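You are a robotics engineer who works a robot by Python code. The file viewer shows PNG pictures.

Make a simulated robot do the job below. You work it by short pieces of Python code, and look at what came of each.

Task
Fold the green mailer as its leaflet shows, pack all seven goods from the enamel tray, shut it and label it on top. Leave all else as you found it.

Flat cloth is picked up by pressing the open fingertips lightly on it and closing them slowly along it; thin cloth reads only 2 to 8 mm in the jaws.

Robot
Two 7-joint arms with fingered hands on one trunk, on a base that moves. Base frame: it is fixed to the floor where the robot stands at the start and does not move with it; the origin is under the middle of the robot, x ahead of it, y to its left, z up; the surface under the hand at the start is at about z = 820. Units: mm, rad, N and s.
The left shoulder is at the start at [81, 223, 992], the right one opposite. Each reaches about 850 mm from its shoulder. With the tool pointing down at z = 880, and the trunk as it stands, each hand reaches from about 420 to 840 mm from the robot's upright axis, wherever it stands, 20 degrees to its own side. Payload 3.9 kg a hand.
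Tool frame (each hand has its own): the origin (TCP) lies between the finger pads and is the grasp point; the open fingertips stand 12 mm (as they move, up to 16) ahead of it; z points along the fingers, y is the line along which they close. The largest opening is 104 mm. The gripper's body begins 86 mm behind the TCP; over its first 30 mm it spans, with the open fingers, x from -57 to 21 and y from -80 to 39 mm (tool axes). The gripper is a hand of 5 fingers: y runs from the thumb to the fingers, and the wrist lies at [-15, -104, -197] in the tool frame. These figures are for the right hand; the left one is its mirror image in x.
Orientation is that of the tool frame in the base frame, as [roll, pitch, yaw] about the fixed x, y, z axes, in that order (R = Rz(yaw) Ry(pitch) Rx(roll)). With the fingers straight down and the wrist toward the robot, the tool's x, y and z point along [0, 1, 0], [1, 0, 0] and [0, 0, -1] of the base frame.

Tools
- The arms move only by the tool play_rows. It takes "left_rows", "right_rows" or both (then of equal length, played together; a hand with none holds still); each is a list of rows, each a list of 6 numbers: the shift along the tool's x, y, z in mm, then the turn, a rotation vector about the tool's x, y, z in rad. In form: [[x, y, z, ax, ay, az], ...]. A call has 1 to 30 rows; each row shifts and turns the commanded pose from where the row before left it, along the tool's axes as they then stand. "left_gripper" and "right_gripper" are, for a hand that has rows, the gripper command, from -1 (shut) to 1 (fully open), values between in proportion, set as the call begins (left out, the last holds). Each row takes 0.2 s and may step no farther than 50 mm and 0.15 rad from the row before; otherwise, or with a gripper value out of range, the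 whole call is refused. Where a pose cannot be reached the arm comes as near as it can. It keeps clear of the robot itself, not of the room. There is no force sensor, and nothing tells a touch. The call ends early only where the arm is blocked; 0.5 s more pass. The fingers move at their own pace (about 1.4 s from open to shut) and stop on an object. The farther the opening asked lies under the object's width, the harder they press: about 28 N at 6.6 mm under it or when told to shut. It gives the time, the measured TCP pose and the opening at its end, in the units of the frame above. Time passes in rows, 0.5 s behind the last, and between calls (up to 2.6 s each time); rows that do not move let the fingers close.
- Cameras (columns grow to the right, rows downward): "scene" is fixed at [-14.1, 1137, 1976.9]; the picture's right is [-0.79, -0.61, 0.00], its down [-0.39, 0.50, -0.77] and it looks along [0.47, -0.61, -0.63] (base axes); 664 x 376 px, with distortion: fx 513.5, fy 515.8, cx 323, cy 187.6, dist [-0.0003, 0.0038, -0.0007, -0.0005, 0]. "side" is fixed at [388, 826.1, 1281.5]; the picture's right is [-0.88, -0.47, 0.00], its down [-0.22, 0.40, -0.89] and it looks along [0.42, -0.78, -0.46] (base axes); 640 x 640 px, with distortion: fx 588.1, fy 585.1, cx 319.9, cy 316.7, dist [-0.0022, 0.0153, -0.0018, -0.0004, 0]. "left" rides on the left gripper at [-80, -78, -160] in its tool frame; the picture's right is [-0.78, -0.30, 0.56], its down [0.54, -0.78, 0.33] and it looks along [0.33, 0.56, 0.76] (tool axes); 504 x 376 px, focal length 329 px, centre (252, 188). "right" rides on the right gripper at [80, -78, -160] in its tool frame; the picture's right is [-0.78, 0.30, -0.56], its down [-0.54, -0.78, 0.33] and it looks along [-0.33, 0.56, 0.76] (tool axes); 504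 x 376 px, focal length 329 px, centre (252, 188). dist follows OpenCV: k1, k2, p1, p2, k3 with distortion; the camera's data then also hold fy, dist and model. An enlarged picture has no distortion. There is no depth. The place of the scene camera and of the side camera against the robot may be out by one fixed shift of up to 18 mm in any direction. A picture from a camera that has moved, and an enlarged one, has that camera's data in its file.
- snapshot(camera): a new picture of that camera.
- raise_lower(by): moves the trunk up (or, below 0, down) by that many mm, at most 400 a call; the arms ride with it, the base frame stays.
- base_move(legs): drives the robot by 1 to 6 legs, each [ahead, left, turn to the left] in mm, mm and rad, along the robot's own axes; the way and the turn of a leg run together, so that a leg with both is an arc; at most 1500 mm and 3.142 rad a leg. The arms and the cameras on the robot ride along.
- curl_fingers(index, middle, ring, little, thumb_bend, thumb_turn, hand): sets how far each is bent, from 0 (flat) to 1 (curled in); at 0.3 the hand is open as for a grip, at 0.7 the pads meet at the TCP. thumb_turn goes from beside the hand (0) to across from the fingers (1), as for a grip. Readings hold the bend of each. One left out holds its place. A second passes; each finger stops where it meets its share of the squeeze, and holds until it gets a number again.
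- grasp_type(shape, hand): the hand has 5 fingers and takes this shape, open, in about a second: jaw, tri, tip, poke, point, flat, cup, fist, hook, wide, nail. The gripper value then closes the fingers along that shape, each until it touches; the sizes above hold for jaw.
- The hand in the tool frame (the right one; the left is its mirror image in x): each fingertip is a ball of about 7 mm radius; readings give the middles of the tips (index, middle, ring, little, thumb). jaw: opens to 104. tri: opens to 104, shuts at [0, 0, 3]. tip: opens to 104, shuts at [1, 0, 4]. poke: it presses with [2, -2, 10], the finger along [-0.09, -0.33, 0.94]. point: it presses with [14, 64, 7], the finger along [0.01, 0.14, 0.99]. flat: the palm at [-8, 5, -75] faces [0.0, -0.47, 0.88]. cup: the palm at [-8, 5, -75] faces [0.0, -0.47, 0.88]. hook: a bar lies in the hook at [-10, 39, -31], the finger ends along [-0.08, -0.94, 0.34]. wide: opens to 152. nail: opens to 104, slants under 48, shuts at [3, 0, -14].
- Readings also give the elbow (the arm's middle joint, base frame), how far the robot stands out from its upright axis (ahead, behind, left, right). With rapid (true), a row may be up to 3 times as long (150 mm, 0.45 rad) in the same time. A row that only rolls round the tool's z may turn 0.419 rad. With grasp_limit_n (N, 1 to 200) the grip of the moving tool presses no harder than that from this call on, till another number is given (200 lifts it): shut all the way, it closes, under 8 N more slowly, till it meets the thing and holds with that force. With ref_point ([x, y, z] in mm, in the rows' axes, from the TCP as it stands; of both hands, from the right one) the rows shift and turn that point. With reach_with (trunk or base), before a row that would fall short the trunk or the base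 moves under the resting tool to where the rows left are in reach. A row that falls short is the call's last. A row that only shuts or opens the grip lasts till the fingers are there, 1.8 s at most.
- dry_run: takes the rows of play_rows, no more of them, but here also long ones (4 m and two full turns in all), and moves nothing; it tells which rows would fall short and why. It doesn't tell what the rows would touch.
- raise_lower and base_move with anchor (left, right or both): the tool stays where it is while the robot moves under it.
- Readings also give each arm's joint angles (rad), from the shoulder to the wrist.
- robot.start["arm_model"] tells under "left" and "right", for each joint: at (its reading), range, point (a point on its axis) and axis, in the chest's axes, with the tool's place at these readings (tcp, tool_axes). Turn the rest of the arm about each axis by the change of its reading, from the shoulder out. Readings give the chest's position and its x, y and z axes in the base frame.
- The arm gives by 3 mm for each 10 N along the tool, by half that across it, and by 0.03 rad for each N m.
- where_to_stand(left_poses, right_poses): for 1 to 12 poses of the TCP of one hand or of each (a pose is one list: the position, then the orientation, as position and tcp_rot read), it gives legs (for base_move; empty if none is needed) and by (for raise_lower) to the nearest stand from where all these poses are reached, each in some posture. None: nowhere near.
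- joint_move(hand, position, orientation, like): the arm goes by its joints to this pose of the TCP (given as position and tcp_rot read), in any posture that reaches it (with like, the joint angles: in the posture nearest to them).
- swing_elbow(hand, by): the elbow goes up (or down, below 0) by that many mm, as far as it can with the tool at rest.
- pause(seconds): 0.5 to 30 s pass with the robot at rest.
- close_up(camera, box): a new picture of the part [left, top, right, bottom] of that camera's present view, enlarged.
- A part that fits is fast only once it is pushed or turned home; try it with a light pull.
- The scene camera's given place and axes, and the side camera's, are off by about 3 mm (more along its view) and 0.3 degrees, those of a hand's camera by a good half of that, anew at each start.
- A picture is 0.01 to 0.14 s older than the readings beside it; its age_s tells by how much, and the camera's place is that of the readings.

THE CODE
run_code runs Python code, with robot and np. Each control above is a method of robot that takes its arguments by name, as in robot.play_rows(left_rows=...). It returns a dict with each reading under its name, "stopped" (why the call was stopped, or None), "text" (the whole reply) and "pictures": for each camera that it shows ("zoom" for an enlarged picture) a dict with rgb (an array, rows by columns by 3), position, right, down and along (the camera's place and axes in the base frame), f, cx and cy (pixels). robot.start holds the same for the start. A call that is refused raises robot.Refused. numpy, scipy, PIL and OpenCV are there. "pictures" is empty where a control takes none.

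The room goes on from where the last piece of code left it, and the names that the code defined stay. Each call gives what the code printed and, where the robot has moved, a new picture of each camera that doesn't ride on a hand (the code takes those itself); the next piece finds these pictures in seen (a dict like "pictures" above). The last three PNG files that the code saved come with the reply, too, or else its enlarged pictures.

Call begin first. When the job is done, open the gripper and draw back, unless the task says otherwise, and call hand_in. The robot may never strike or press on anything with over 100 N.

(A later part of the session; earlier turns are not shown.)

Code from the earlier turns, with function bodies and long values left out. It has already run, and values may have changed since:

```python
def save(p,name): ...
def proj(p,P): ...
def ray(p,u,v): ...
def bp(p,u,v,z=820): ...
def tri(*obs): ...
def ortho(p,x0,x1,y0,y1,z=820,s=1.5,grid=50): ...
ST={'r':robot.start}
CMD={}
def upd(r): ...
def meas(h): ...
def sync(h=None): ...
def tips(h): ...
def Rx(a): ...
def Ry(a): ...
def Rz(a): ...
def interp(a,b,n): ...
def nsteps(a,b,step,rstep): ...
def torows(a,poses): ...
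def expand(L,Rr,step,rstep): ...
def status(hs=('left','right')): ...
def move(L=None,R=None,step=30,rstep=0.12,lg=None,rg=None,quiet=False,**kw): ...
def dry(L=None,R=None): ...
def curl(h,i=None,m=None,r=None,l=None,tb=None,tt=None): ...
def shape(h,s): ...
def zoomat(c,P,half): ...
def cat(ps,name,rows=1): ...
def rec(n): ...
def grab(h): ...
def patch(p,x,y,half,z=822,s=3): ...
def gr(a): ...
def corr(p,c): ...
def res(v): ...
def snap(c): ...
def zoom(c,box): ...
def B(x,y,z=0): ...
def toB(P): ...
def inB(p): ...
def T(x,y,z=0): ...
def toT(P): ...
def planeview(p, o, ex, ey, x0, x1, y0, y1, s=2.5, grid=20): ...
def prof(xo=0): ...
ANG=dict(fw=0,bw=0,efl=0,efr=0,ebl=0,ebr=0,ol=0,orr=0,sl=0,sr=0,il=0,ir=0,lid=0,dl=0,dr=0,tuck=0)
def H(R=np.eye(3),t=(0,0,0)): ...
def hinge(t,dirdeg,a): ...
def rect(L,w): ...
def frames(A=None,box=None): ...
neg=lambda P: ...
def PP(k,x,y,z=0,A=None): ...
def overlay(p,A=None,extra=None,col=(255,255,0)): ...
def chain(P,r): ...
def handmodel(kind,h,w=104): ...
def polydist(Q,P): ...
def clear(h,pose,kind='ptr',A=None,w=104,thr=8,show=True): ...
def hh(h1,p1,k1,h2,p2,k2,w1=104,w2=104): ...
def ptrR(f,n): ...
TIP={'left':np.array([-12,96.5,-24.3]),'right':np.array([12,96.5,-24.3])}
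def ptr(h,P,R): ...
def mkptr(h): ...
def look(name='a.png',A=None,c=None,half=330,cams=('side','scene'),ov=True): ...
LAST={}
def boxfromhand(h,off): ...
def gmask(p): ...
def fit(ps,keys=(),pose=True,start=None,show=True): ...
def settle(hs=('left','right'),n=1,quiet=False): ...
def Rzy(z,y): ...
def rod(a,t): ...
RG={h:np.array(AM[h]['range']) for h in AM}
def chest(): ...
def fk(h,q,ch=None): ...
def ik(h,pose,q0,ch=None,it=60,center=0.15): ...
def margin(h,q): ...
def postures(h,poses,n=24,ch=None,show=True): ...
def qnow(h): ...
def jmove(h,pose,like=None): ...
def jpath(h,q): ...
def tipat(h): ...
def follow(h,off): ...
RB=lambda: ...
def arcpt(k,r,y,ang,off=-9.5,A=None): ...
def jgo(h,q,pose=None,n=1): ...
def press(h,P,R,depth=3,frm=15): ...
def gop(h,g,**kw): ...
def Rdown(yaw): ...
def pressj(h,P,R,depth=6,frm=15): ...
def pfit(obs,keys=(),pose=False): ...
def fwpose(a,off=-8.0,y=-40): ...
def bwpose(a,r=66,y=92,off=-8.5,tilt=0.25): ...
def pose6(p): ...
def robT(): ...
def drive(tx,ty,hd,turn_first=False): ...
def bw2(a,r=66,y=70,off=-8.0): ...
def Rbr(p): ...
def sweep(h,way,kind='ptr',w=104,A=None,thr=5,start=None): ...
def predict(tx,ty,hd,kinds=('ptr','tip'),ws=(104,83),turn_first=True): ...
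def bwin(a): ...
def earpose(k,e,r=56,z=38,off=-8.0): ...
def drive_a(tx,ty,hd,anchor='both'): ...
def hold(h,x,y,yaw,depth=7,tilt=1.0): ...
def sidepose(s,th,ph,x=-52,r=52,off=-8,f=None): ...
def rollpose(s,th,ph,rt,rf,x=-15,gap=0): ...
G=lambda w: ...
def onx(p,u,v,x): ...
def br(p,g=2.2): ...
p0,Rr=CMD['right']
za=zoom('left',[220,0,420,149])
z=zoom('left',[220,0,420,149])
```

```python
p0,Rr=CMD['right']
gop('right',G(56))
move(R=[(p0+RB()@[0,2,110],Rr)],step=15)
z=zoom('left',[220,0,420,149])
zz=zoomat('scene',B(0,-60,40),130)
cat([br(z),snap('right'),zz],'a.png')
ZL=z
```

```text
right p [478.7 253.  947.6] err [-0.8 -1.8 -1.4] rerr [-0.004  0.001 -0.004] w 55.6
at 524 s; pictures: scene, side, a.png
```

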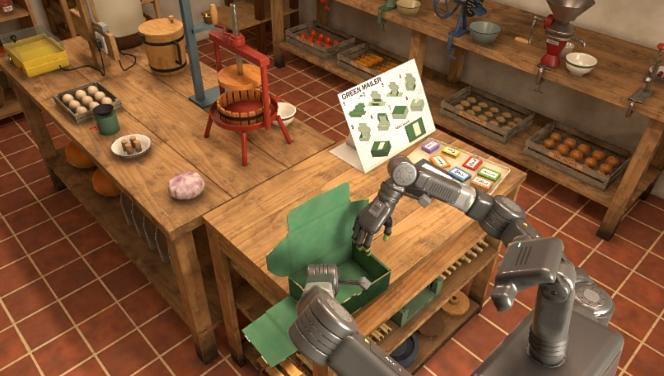

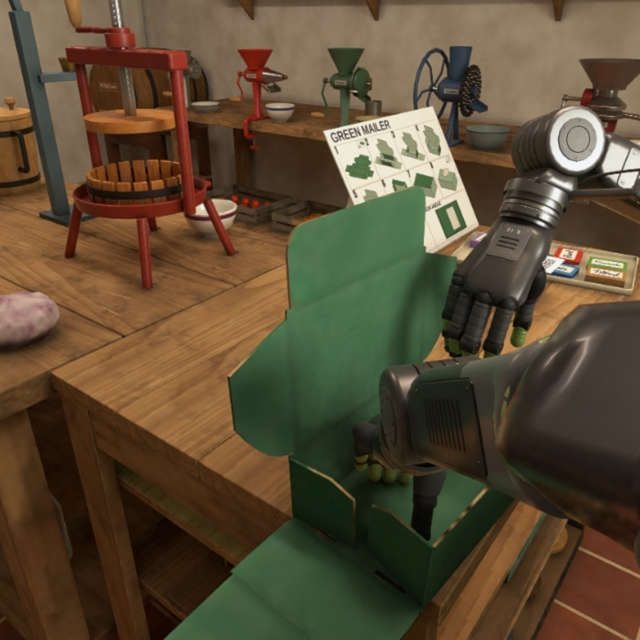

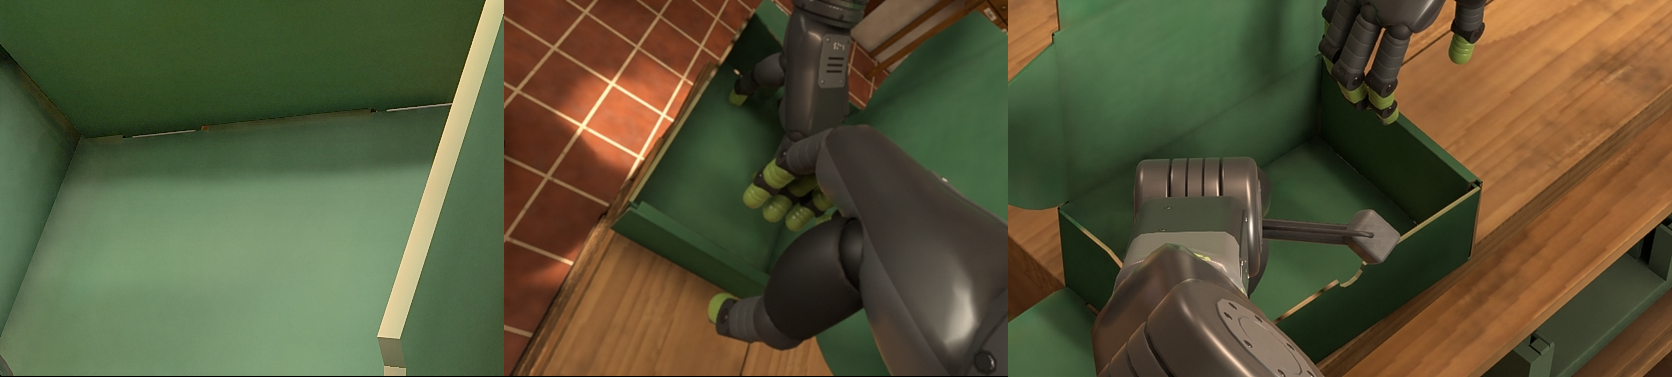

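```python
p0,Rl=CMD['left']
move(L=[(p0+[0,0,150],Rl)],step=15)
ANG.update(fw=89,bw=89)
look('a.png',c=B(0,40,40),half=200)
```

```text
left p [522.  403.7 976.1] err [-0.5  0.8 -1.2] rerr [-0.001  0.     0.001] w 78.1
at 527 s; pictures: scene, side, a.png
```

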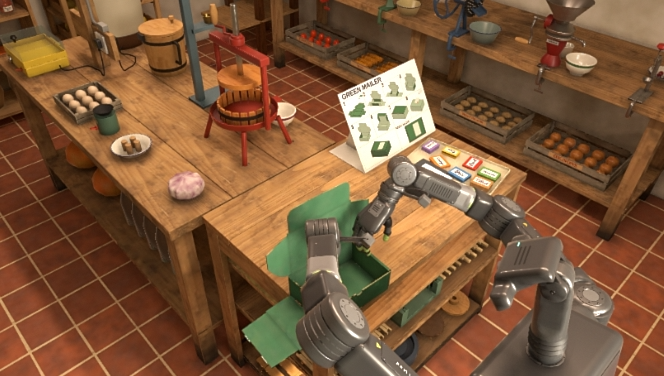

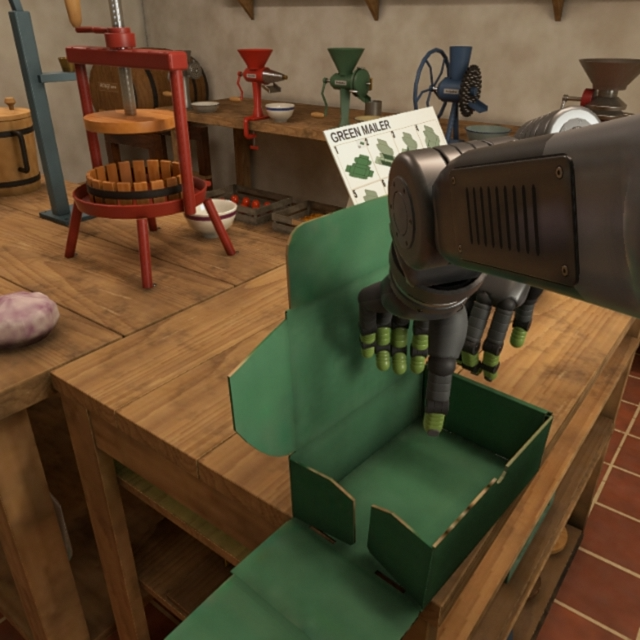

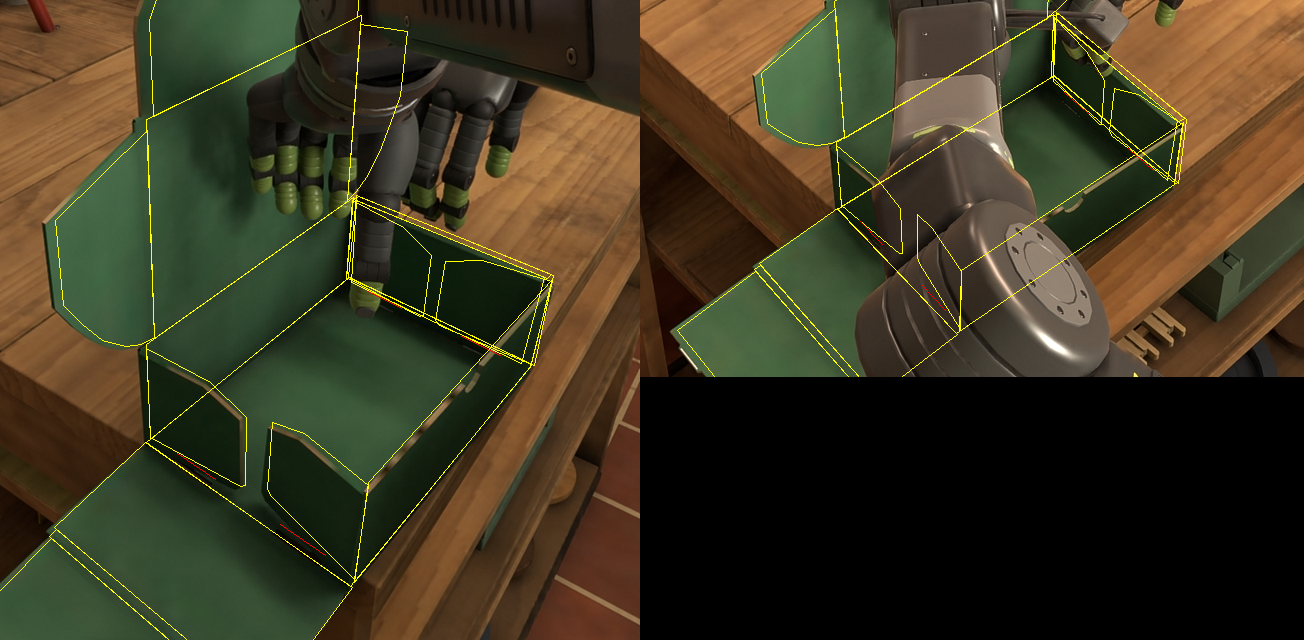

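```python
fit([LAST['side'],LAST['scene']],keys=('ol','bw','fw'))
print(TIP, qnow('left').round(2), qnow('right').round(2), robT())
seq=[(-8,0),(10,0),(30,0),(60,0),(92,0),(92,45),(92,90),(92,135)]
P=[sidepose(1,th,ph)[0] for th,ph in seq]
for p in P: print(toB(p[0]).round())
o=postures('left',P)
RS=[(65,83,58,52,12),(80,85,58,52,2),(91,92,58,50,0),(91,110,52,50,0),(91,130,45,50,0),(91,150,38,50,0)]
P2=[rollpose(1,*r[:4],gap=r[4])[0] for r in RS]
o2=postures('left',P2)
```

```text
box [520.6 363.3 820. ] -13.9 T [  78.7 -106.2    0. ] {'ol': -4.4, 'bw': 88.2, 'fw': 95.2}
{'left': array([-12.2,  95.5, -24.9]), 'right': array([ 11.5,  95.6, -24.2])} [ 2.5   0.35 -2.33  1.47 -0.7   0.68  2.97] [ 1.7   0.49 -1.09  1.27  1.76 -1.57 -0.7 ] (array([-516.13699233, -105.96492416]), np.float64(-1.0413529738155702))
[ -82.  281. -116.]
[-80. 285. -74.]
[-76. 274. -28.]
[-74. 248.  35.]
[-69. 190.  68.]
[-75. 169.  88.]
[-83. 153.  96.]
[-87. 156.  80.]
left   m 0.49 err 0 [ 0.15  0.24  0.4   1.63  1.68 -0.94 -1.39] -> [ 1.97  0.63 -1.62  1.67  1.6  -1.52 -0.15] elbowT [-437.  202.  -95.]
left   m 0.01 err 0 [ 0.58  1.2  -1.08  1.63  0.96  0.56  0.13] -> [ 2.08  0.61 -1.78  1.67 -1.46  1.42  2.99] elbowT [-382.  412.  100.]
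left   m 0.01 err 0 [ 0.1   0.86 -0.23  1.63 -0.27  0.4   1.05] -> [ 2.08  0.61 -1.78  1.67 -1.46  1.42  2.99] elbowT [-444.  361.    4.]
left   m 0.01 err 0 [ 0.06  0.67 -0.01  1.63 -0.82  0.51  1.46] -> [ 2.08  0.61 -1.78  1.67 -1.46  1.42  2.99] elbowT [-456.  319.  -36.]
left   m -5.69 err 284 [ 0.32  1.11 -0.7   1.63 -2.5  -0.46 -2.8 ] -> [ 2.9  -0.1  -2.57  1.84 -2.86 -0.74 -1.12] elbowT [-408.  401.   67.]
left * m 0.52 err 0 [ 1.38  0.65 -1.21  0.85 -0.18  1.48  1.46] -> [ 1.77  0.57 -1.55  1.18 -0.97  1.27  2.03] elbowT [-190.  293.  130.]
left   m 0.29 err 0 [ 1.11  0.36 -0.18  0.85  2.09 -1.72 -1.35] -> [ 1.54  0.52 -1.11  1.18  1.84 -1.46 -1.02] elbowT [-189.  222.   53.]
left   m -1.91 err 96 [ 1.75  0.62 -2.13  0.85 -2.61 -1.54 -2.  ] -> [ 2.29  0.28 -2.57  1.19 -2.86 -1.04 -1.71] elbowT [-170.  286.  210.]
at 527 s; pictures: none, as the robot has not moved
```

```python
ANG['fw']=89;ANG['bw']=88.5
pl=(T(-70,150,200),CMD['left'][1])
sweep('left',[pl],'jaw',78,thr=15)
dry(L=[pl])
move(L=[pl],step=35)
pre=(P[0][0]+RB()@[-70,40,130],P[0][1])
oo=postures('left',[pre,(P[0][0]+RB()@[-70,40,-20],P[0][1]),P[0]]+P[1:])
jpath('left',oo[0][1])
```

```text
sweep left {}
every row is in reach
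left fingertips at the last pose, as now bent (base frame): [[434.0, 597.0, 1015.0], [448.0, 606.0, 1015.0], [462.0, 614.0, 1019.0], [475.0, 621.0, 1033.0], [390.0, 680.0, 1017.0]]
left p [ 415.6  641.  1022.3] err [1.3 1.2 2.3] rerr [-0.001  0.     0.001] w 78.1
left   m 0.49 err 0 [ 0.03  0.4   0.62  2.01  1.67 -1.03 -0.96] -> [ 1.96  0.62 -1.62  1.66  1.59 -1.52 -0.15] elbowT [-476.  254.  -73.]
left * m 0.01 err 0 [ 0.59  1.68 -1.1   2.01  1.14  0.64  0.16] -> [ 2.07  0.61 -1.78  1.66 -1.47  1.42  2.99] elbowT [-444.  443.  243.]
left   m 0.01 err 0 [-0.41  1.03  0.39  2.01 -0.49  0.37  1.53] -> [ 2.07  0.61 -1.78  1.66 -1.47  1.42  2.99] elbowT [-521.  401.   77.]
left   m -2.89 err 145 [ 2.12  0.32  2.47  2.01 -1.06 -2.01 -2.93] -> [ 1.96  0.62 -1.62  1.66  1.59 -1.52 -0.15] elbowT [-157.  225.  320.]
left   m -5.70 err 285 [ 0.98  1.67 -1.46  2.01 -2.05 -0.6  -2.95] -> [ 2.89 -0.11 -2.57  1.83 -2.86 -0.74 -1.12] elbowT [-452.  443.  233.]
[-71. 150. 203.] wrist [-126.  236.  402.] elbow [-358.  414.  322.]
[-82. -16. 261.] wrist [-104.  169.  385.] elbow [-292.  391.  302.]
[-78. -95. 362.] wrist [-91. 128. 356.] elbow [-239.  365.  239.]
[ -3. -53. 414.] wrist [-81. 132. 315.] elbow [-223.  339.  145.]
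[ 84.  50. 326.] wrist [-79. 182. 249.] elbow [-259.  311.   42.]
[ 75. 147. 153.] wrist [-114.  266.  152.] elbow [-348.  284.  -40.]
[-46. 226.  14.] wrist [-222.  358.   55.] elbow [-476.  254.  -73.]
at 530 s; pictures: scene, side
```

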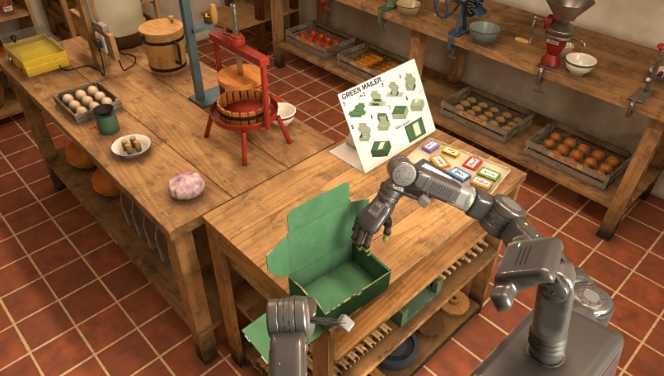

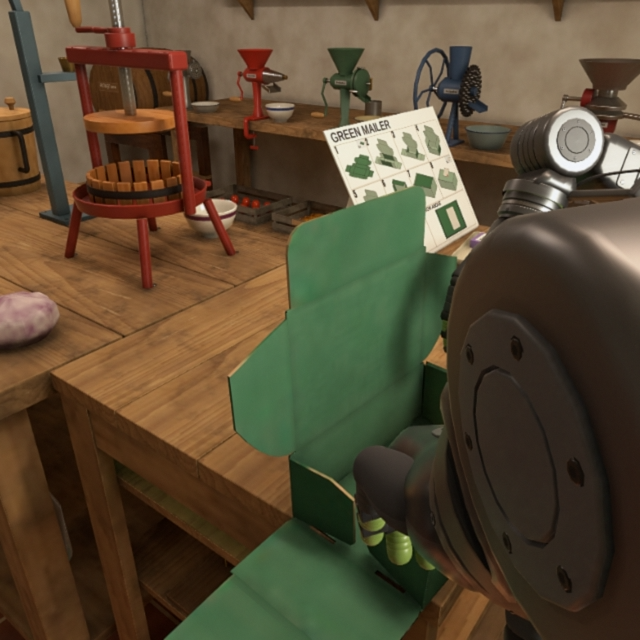

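```python
def jclear(h,q,kind='jaw',w=78,thr=60,q0=None):
    q0=qnow(h) if q0 is None else q0;m=(999,)
    for t in np.linspace(0,1,25):
        p,R,ps,_=fk(h,q0*(1-t)+q*t);o=clear(h,(p,R),kind,None,w,thr,False)
        if o and o[0][0]<m[0]: m=(round(o[0][0]),o[0][1],o[0][2],round(t,2))
    return m
for off in ([-70,40,130],[-120,90,200],[-100,120,230],[-130,60,260]):
    pre=(P[0][0]+RB()@off,P[0][1])
    q,e=ik('left',pre,oo[0][1],it=100,center=.6)
    print(off,e.round(1),q.round(2),round(margin('left',q),2),jclear('left',q,thr=150))
```

```text
[-70, 40, 130] 0.0 [ 0.03  0.4   0.62  2.01  1.67 -1.03 -0.96] 0.51 (49, 'thumb', 'il', np.float64(0.92))
[-120, 90, 200] 0.0 [ 0.01  0.52  0.87  2.05  1.8  -1.18 -0.81] 0.46 (140, 'thumb', 'il', np.float64(0.92))
[-100, 120, 230] 0.0 [ 0.11  0.63  0.85  1.94  1.81 -1.21 -0.77] 0.57 (999,)
[-130, 60, 260] 0.0 [ 0.01  0.61  0.9   2.21  1.77 -1.14 -0.56] 0.3 (150, 'fist', 'fw', np.float64(0.04))
at 530 s; pictures: none, as the robot has not moved
```

```python
pre=(P[0][0]+RB()@[-100,120,230],P[0][1])
q,e=ik('left',pre,oo[0][1],it=100,center=.6)
jgo('left',q,pre,n=2)
mkptr('left')
look('a.png',c=B(0,40,40),half=200)
```

```text
left p [ 477.2  508.5 1292.8] err [ 0.3  0.6 -0.7] rerr [ 0.    -0.001 -0.004] w 78.1
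[ 2.641  1.045 -2.222  1.946 -1.325 -0.71  -3.011]
left p [440.8 795.9 934.2] err [ 0.2 -0.4  0.2] rerr [-0.003 -0.001 -0.   ] w 78.1
[-0.319  0.908  0.84   1.948  2.203 -0.801 -0.981]
left [-11.8  96.1 -24.6] [0.0, 1.0, 1.0, 0.99, 0.99, 0.87]
at 547 s; pictures: scene, side, a.png
```

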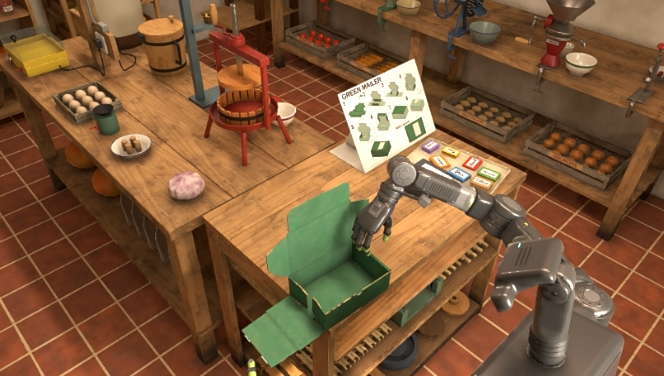

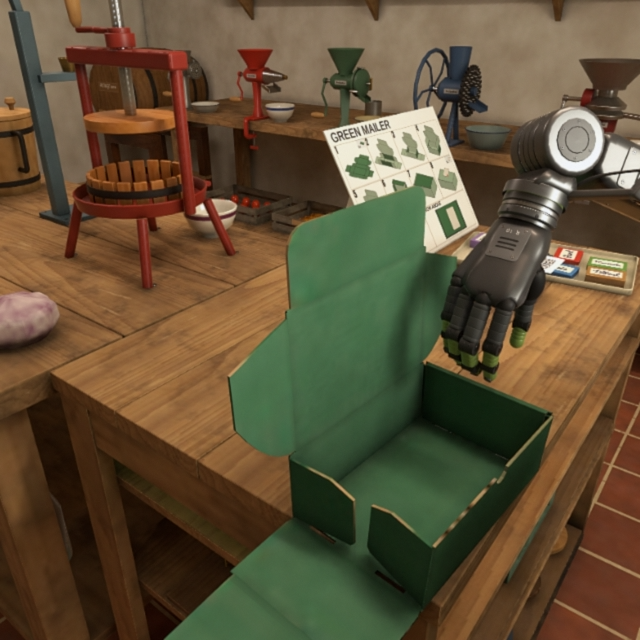

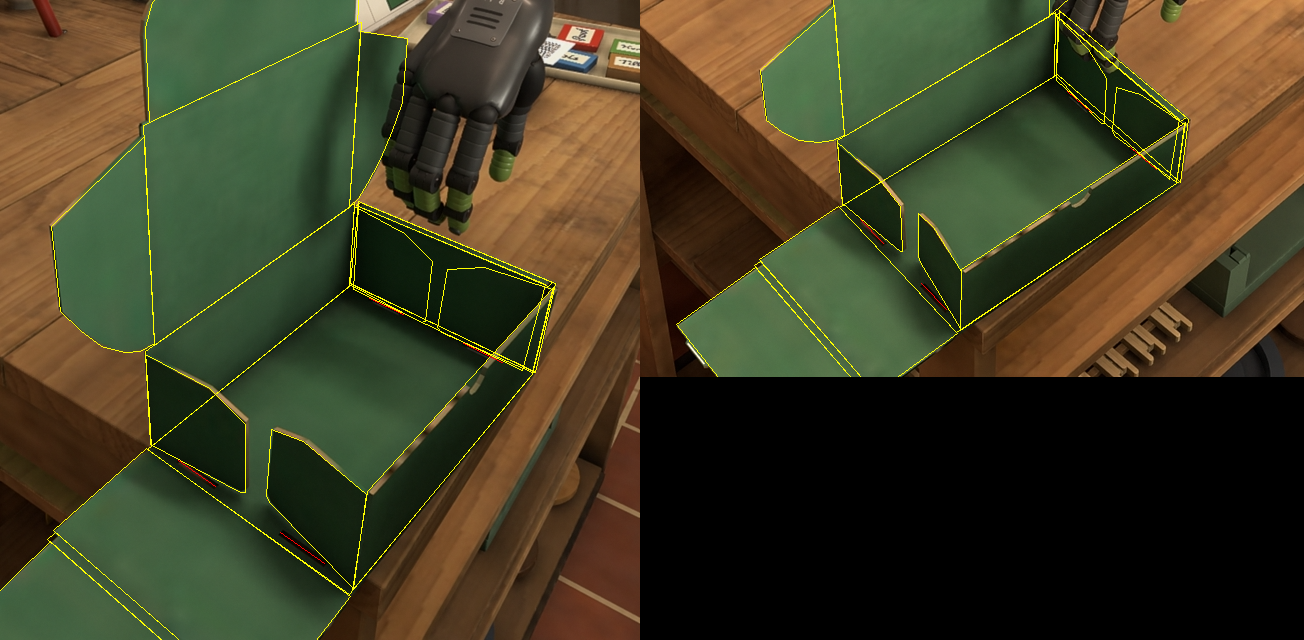

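```python
for yaw in (90,70,50):
  for xy in ((-12,-30),(-15,-15)):
    ph=(B(*xy,13.3),Rdown(yaw)@Rx(1))
    print(yaw,xy)
    clear('right',ph,'jaw',dict(ol=90,sl=45,il=45),78,thr=12)
    print([hh('right',ph,'jaw','left',rollpose(1,*r[:4],gap=r[4])[0],'jaw',78,rollpose(1,*r[:4],gap=r[4])[1]) for r in RS],[hh('right',ph,'jaw','left',p,'ptr',78) for p in P[-3:]])
print([round(rollpose(1,*r[:4],gap=r[4])[1]) for r in RS])
print(CMD['right'][1].round(2),Rdown(90).round(2))
```

```text
90 (-12, -30)
    right [(-1, 'fist', 'base'), (0, 'index', 'base'), (1, 'fist', 'table'), (2, 'index', 'table'), (2, 'thumb', 'base'), (4, 'thumb', 'table')]
[99, 61, 36, 29, 27, 29] [77, 45, 42]
90 (-15, -15)
    right [(-1, 'fist', 'base'), (0, 'index', 'base'), (1, 'fist', 'table'), (2, 'index', 'table'), (2, 'thumb', 'base'), (4, 'thumb', 'table'), (5, 'fist', 'il'), (7, 'index', 'il')]
[86, 48, 23, 15, 13, 15] [64, 33, 29]
70 (-12, -30)
    right [(-1, 'fist', 'base'), (0, 'index', 'base'), (1, 'fist', 'table'), (2, 'index', 'table'), (2, 'thumb', 'base'), (4, 'thumb', 'table')]
[102, 63, 38, 31, 29, 32] [81, 54, 55]
70 (-15, -15)
    right [(-1, 'fist', 'base'), (0, 'index', 'base'), (1, 'fist', 'table'), (2, 'index', 'table'), (2, 'thumb', 'base'), (4, 'thumb', 'table'), (7, 'index', 'il'), (11, 'fist', 'il')]
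[88, 50, 25, 18, 16, 18] [68, 42, 43]
50 (-12, -30)
    right [(-1, 'fist', 'base'), (0, 'index', 'base'), (1, 'fist', 'table'), (2, 'index', 'table'), (2, 'thumb', 'base'), (4, 'thumb', 'table')]
[107, 68, 45, 40, 38, 41] [88, 66, 72]
50 (-15, -15)
    right [(-1, 'fist', 'base'), (0, 'index', 'base'), (1, 'fist', 'table'), (2, 'index', 'table'), (2, 'thumb', 'base'), (4, 'thumb', 'table'), (11, 'index', 'il')]
[92, 54, 31, 26, 24, 26] [74, 52, 61]
[76, 63, 57, 53, 45, 33]
[[-0.97  0.23 -0.02]
 [ 0.24  0.97 -0.08]
 [-0.   -0.08 -1.  ]] [[-0.97  0.24  0.  ]
 [ 0.24  0.97  0.  ]
 [ 0.    0.   -1.  ]]
at 547 s; pictures: none, as the robot has not moved
```

```python
Rh=Rdown(70)@Rx(1)
way=[(B(-12,-30,125),Rh),(B(-12,-30,40),Rh)]
sweep('right',way,'jaw',78,thr=10)
dry(R=way)
move(R=way[:1],rg=0.5);move(R=way[1:],step=20)
hold('right',-12,-30,70,depth=6.5)
# plan the nudge of the front-left ear
Rn=RB()@ptrR((.35,-.35,-.87),(0,1,0.0))
nw=[ptr('left',B(-25,88,125),Rn),ptr('left',B(-25,88,52),Rn),ptr('left',B(-25,108,52),Rn)]
for p in nw: clear('left',p,'ptr',thr=10);print(hh('right',CMD['right'],'jaw','left',p,'ptr',78))
dry(L=nw)
```

```text
sweep right {}
every row is in reach
right fingertips at the last pose, as now bent (base frame): [[517.0, 367.0, 854.0], [531.0, 358.0, 854.0], [545.0, 349.0, 858.0], [558.0, 342.0, 870.0], [483.0, 305.0, 857.0]]
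right p [503.4 335.2 940.9] err [ 1.7 -1.9 -4.1] rerr [-0.004  0.005 -0.001] w 76.4
right p [503.5 334.8 858.7] err [ 1.8 -2.3 -1.3] rerr [-0.003  0.002 -0.001] w 76.4
right p [504.6 339.  833.9] err [2.9 1.9 7.1] rerr [ 0.01  -0.017 -0.003] w 75.9
tips [[0.5, 18.1, 10.0], [15.6, 10.9, 11.3], [31.9, 6.2, 14.0], [47.6, 2.7, 28.7], [-26.1, -71.5, 10.1]]
[0.4, 0.41, 0.4, 0.41, 0.41, 0.99]
    left []
83
    left [(-3, 'index', 'efl')]
57
    left [(-4, 'index', 'efl')]
76
every row is in reach
left fingertips at the last pose, as now bent (base frame): [[523.0, 475.0, 872.0], [464.0, 491.0, 964.0], [450.0, 499.0, 962.0], [440.0, 505.0, 959.0], [501.0, 462.0, 933.0]]
at 553 s; pictures: scene, side
```

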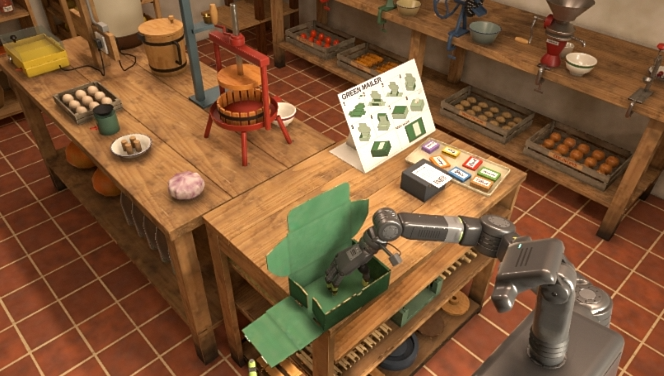

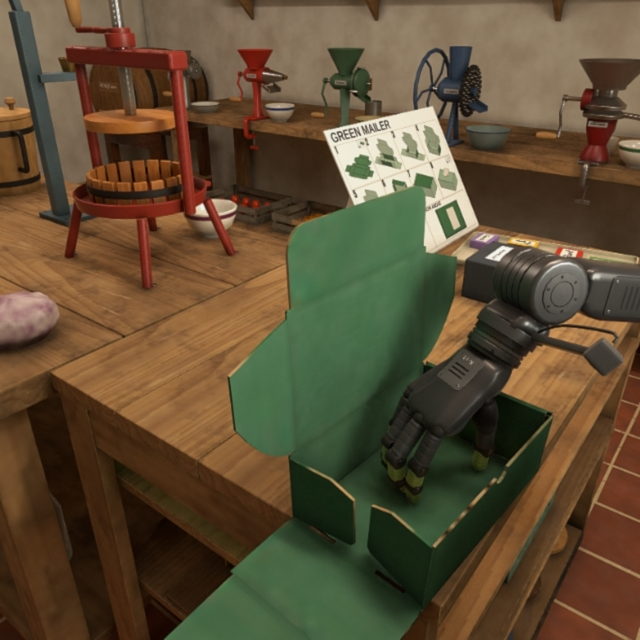

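```python
Rn=RB()@ptrR((.3,0,-.95),(1,0,0.3))
nw=[ptr('left',B(-25,86,125),Rn),ptr('left',B(-25,86,55),Rn),ptr('left',B(-25,110,55),Rn)]
for p in nw: clear('left',p,'ptr',thr=10);print(hh('right',CMD['right'],'jaw','left',p,'ptr',78))
up=(nw[0][0]+RB()@[-40,120,30],Rn)
sweep('left',[up,nw[0]],'ptr',thr=15)
dry(L=[up]+nw)
```

```text
left []
81
    left [(8, 'index', 'efl'), (9, 'thumb', 'fw')]
56
    left [(-2, 'index', 'efl'), (9, 'thumb', 'fw')]
78
sweep left {}
every row is in reach
left fingertips at the last pose, as now bent (base frame): [[523.0, 476.0, 875.0], [465.0, 513.0, 961.0], [470.0, 527.0, 967.0], [474.0, 538.0, 970.0], [471.0, 483.0, 914.0]]
at 553 s; pictures: scene, side
```

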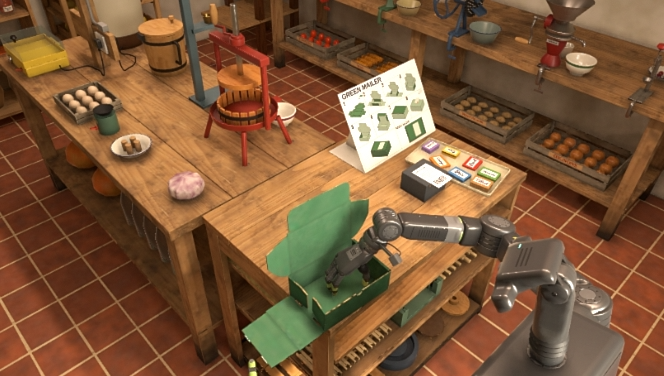

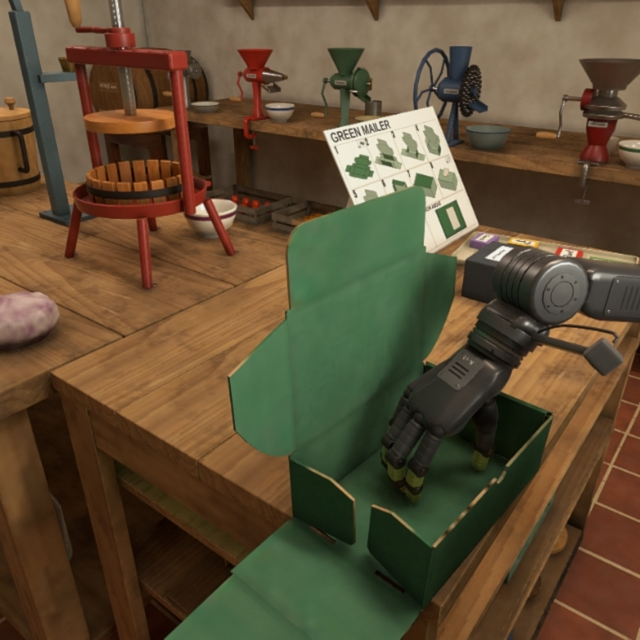

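```python
move(L=[up,nw[0]],step=35);settle('left')
move(L=nw[1:],step=10);print(toB(tips('left')[0]).round(1))
move(L=[ptr('left',B(-25,98,60),Rn),ptr('left',B(-25,98,130),Rn),up],step=20)
fit([zoomat('side',B(0,60,40),200),zoomat('scene',B(0,60,40),150)],keys=('ol',))
look('a.png',c=B(0,80,40),half=130,cams=('side','scene','right'))
```

```text
left p [428.8 484.1 980.6] err [-1.3 -2.4 -0.3] rerr [-0.    -0.002 -0.002] w 50.7
left p [429.7 488.2 982.1] err [-0.4  1.7  1.2] rerr [-0.    -0.002 -0.002] w 50.7
left p [436.2 511.1 910.6] err [ 0.3  1.3 -0.3] rerr [-0.    -0.002 -0.002] w 50.7
[-24.9 111.2  54.8]
left p [ 421.4  614.7 1011.5] err [1.3 2.1 0.6] rerr [-0.002 -0.001 -0.002] w 50.7
box [521.6 364.5 820. ] -14.2 T [  79.5 -104.9    0. ] {'ol': -5.3}
at 566 s; pictures: scene, side, a.png
```

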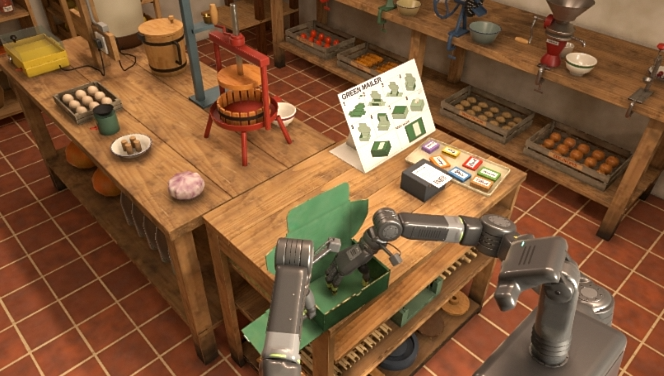

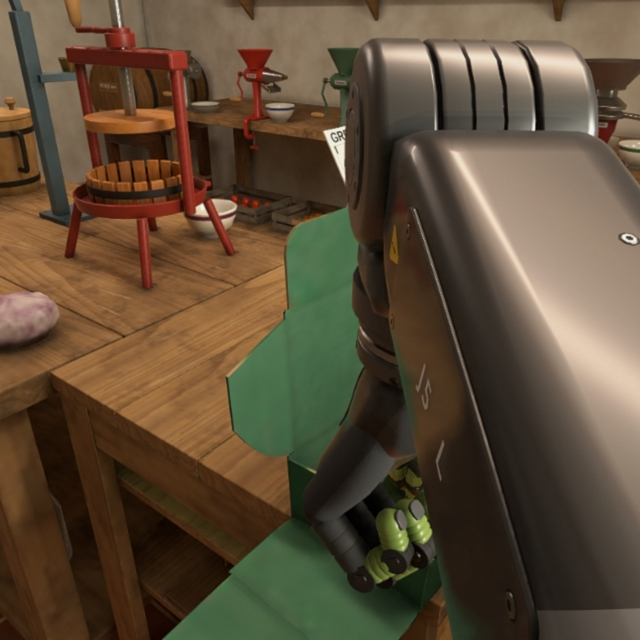

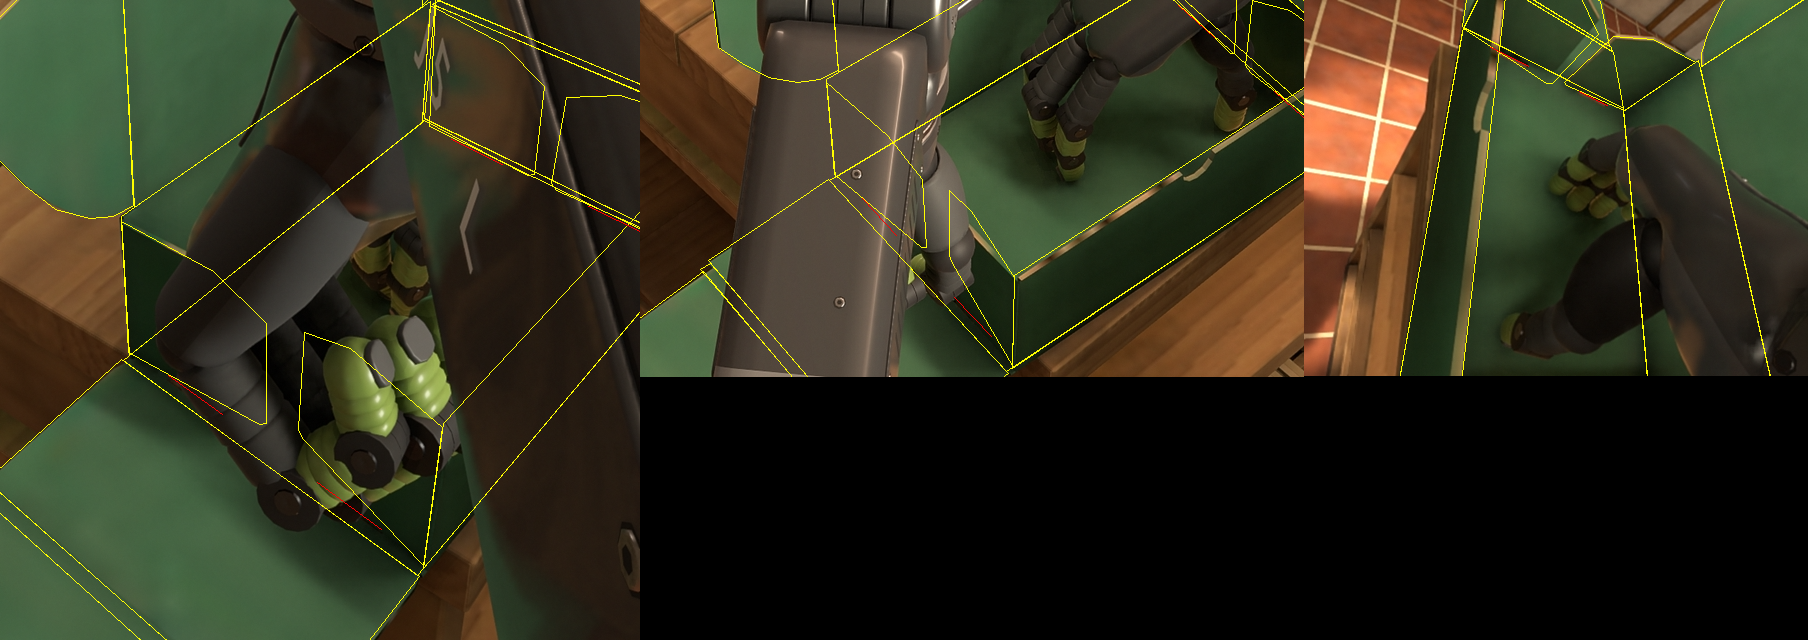

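```python
ANG['efl']=94
p0=sidepose(1,-12,0)[0]
way=[(p0[0]+RB()@[-90,40,200],p0[1]),(p0[0]+RB()@[-90,30,-10],p0[1]),p0]
sweep('left',way,'ptr',thr=15)
dry(L=way)
move(L=way,step=35);settle('left')
look('a.png',c=B(0,150,20),half=180)
```

```text
sweep left {}
left hand would fall short: row 2, 3 (row 2: joint 3, 5 at its end (1 is at the shoulder); short by 179.0 mm and 0.0 rad; another posture of the arm reaches the last pose; with reach_with the robot looks for a place from which the rows are in reach)
left fingertips at the last pose, as now bent (base frame): [[533.0, 621.0, 785.0], [481.0, 698.0, 725.0], [487.0, 713.0, 727.0], [493.0, 723.0, 728.0], [498.0, 645.0, 735.0]]
left p [430.  718.2 846.2] err [-80.2  63.2 151.8] rerr [-0.004 -0.001  0.002] w 50.7
left p [429.4 717.4 844.8] err [-80.8  62.4 150.4] rerr [-0.004  0.001  0.001] w 50.7
at 572 s; pictures: scene, side, a.png
```

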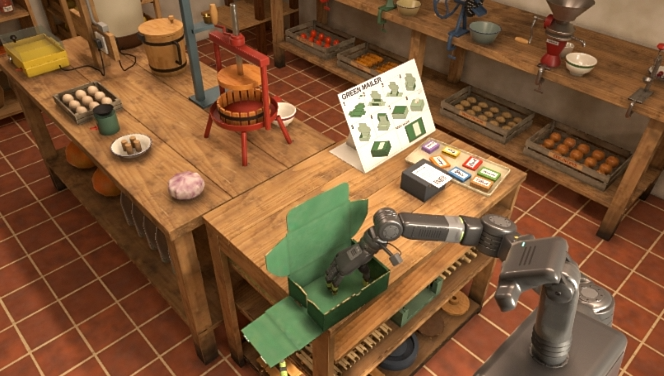

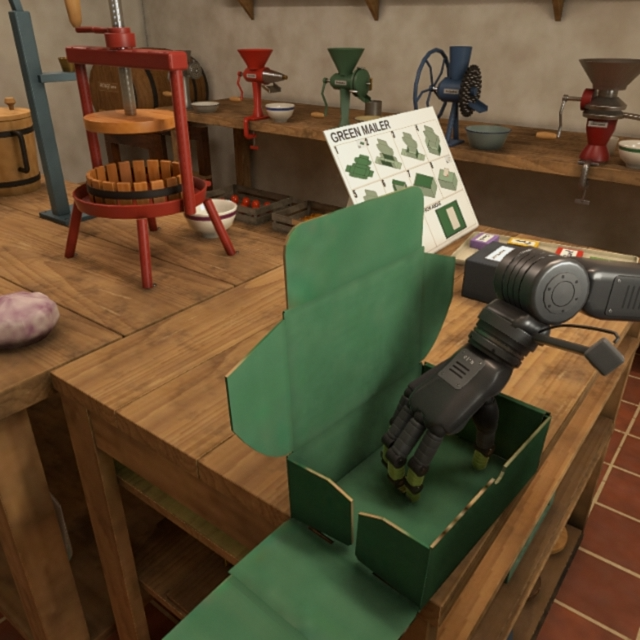

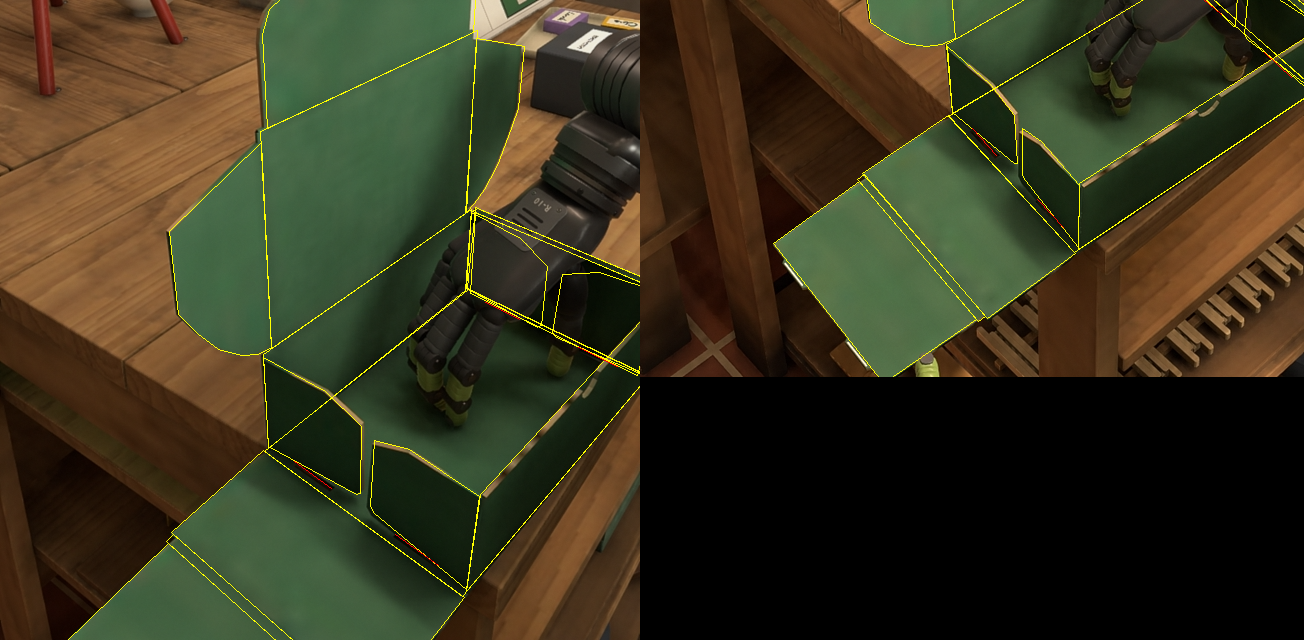

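```python
sync('left');print(qnow('left').round(2),RG['left'].round(2).tolist(),toB(tips('left')[0]).round())
pre=(p0[0]+RB()@[-90,40,150],p0[1])
oo=postures('left',[pre,way[1],p0]+[sidepose(1,th,ph)[0] for th,ph in seq[1:]])
jpath('left',oo[0][1]);print(jclear('left',oo[0][1],'ptr',thr=150))
```

```text
[ 2.96  2.55 -2.56  2.06  1.88 -0.8  -1.02] [[-1.15, 2.97], [-0.4, 2.57], [-2.57, 2.57], [0.03, 2.51], [-2.86, 2.86], [-2.01, 2.01], [-3.0, 3.0]] [-146.  290.  115.]
left   m 0.47 err 0 [-0.01  0.4   0.65  2.05  1.69 -1.05 -0.95] -> [ 1.94  0.62 -1.62  1.64  1.59 -1.51 -0.17] elbowT [-490.  255.  -68.]
left   m 0.03 err 0 [ 0.55  1.73 -1.1   2.05  1.16  0.68  0.15] -> [ 2.05  0.61 -1.77  1.64 -1.48  1.42  2.97] elbowT [-454.  443.  263.]
left   m 0.03 err 0 [-0.47  0.97  0.47  2.05 -0.61  0.41  1.65] -> [ 2.05  0.61 -1.77  1.64 -1.48  1.42  2.97] elbowT [-540.  394.   75.]
left   m -1.98 err 99 [ 2.18  0.39  2.48  2.05 -1.16 -1.96 -2.99] -> [ 1.94  0.62 -1.62  1.64  1.59 -1.51 -0.17] elbowT [-175.  247.  339.]
left   m -5.78 err 289 [ 1.09  1.71 -1.57  2.05 -2.08 -0.6  -2.93] -> [ 2.87 -0.1  -2.57  1.82 -2.86 -0.74 -1.13] elbowT [-470.  444.  243.]
[-69. 230.  26.] wrist [-245.  362.   67.] elbow [-528.  309.  -28.]
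[-114.  367.   73.] wrist [-290.  436.  194.] elbow [-577.  396.  104.]
[-70. 339. 153.] wrist [-229.  388.  303.] elbow [-514.  439.  214.]
[-16. 205. 172.] wrist [-154.  293.  324.] elbow [-400.  440.  226.]
[ -8.  92. 166.] wrist [-121.  243.  286.] elbow [-327.  405.  136.]
[-11. 100. 138.] wrist [-132.  278.  198.] elbow [-359.  341.    8.]
[-64. 228.  24.] wrist [-239.  360.   66.] elbow [-490.  255.  -68.]
(113, 'thumb', 'fw', np.float64(0.79))
at 572 s; pictures: none, as the robot has not moved
```

```python
jgo('left',oo[0][1],pre,n=3)
def dry_ok(L=None,R=None):
    import io,contextlib
    s=io.StringIO()
    with contextlib.redirect_stdout(s): dry(L,R)
    t=s.getvalue();ok='every row is in reach' in t
    if not ok: print(t[:500])
    return ok
print(dry_ok(L=[way[1],p0]+[sidepose(1,th,ph)[0] for th,ph in seq[1:]]))
```

```text
left p [443.2 827.4 973.8] err [-1.   1.4  0.5] rerr [-0.004 -0.     0.003] w 50.7
[ 1.944  1.84  -1.478  2.059  1.82  -0.871 -0.99 ]
left p [465.7 572.7 989.3] err [ 0.   0.6 -0.3] rerr [ 0.003 -0.002  0.001] w 51.1
[ 1.197  1.25  -0.71   2.061  1.871 -0.81  -1.009]
left p [433.4 715.5 843.8] err [ 0.6 -0.4 -0.6] rerr [ 0.     0.    -0.003] w 51.1
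[-0.33   0.799  0.506  2.051  2.15  -0.567 -1.19 ]
True
at 580 s; pictures: scene, side
```

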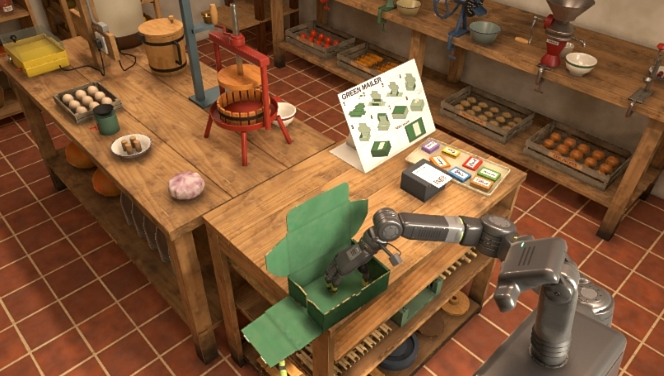

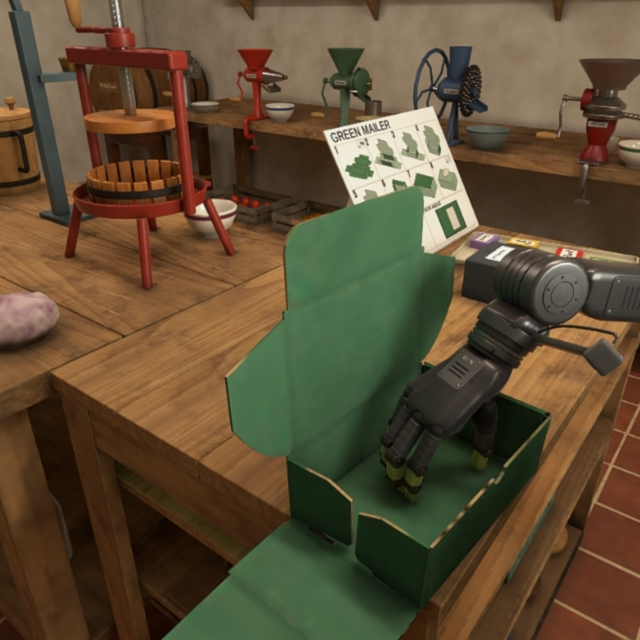

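```python
move(L=[way[1],p0],step=30);settle('left')
print(toB(tips('left')[0]).round(1))
st=[(0,0),(10,0),(20,0),(30,0),(40,0),(50,0),(60,0)]
move(L=[sidepose(1,th,ph)[0] for th,ph in st],step=18)
look('a.png',A=sidepose(1,60,0)[1],c=B(0,130,60),half=180)
```

```text
left p [509.2 656.8 694.5] err [-1.   1.8  0.1] rerr [ 0.     0.    -0.007] w 51.1
left p [511.  653.  694.1] err [ 0.8 -2.  -0.3] rerr [0.001 0.002 0.006] w 51.1
[-50.4 247.7 -35.5]
left p [512.2 621.7 853.2] err [ 1.7 -1.4 -1.2] rerr [-0.003  0.003  0.003] w 45.1
at 587 s; pictures: scene, side, a.png
```

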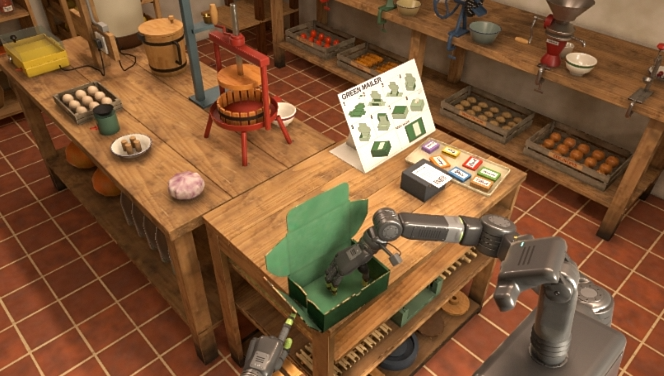

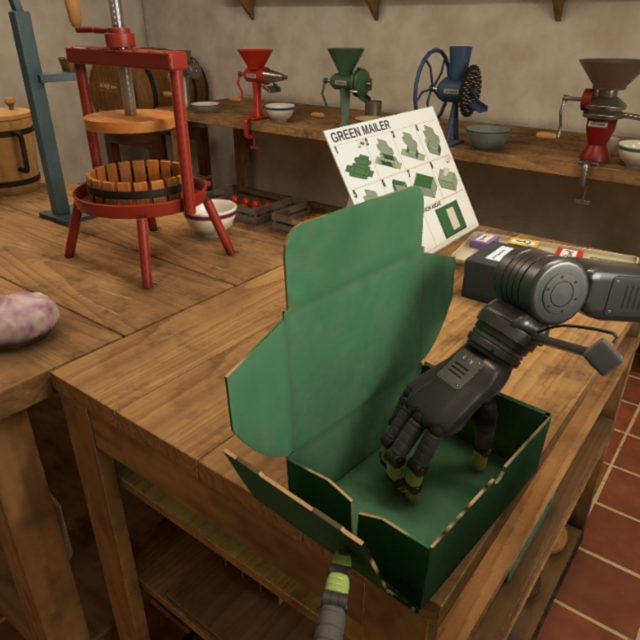

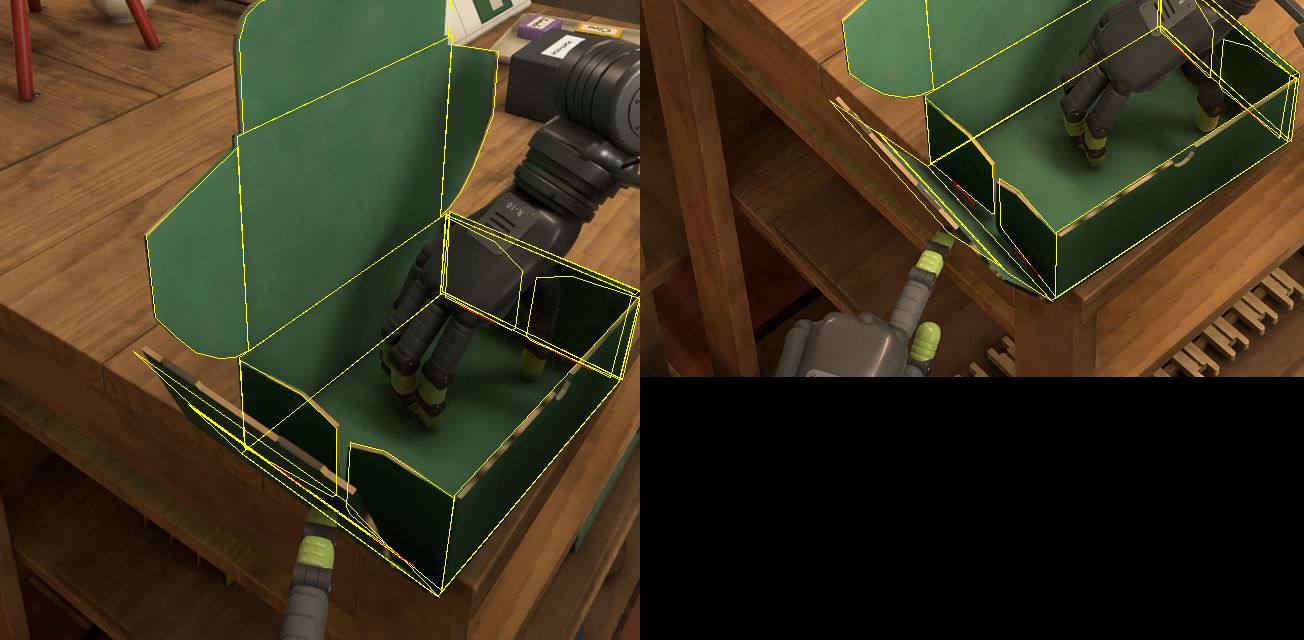

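```python
st=[(70,0),(80,0),(90,0),(92,15),(92,30),(92,45),(92,60)]
W=[sidepose(1,th,ph)[0] for th,ph in st]
if dry_ok(L=W): move(L=W,step=14)
look('a.png',A=sidepose(1,*st[-1])[1],c=B(0,100,70),half=150,cams=('side','scene','right'))
```

```text
left p [487.1 539.3 911.7] err [ 1.5 -2.9 -0.6] rerr [-0.     0.003  0.009] w 54.8
at 591 s; pictures: scene, side, a.png
```

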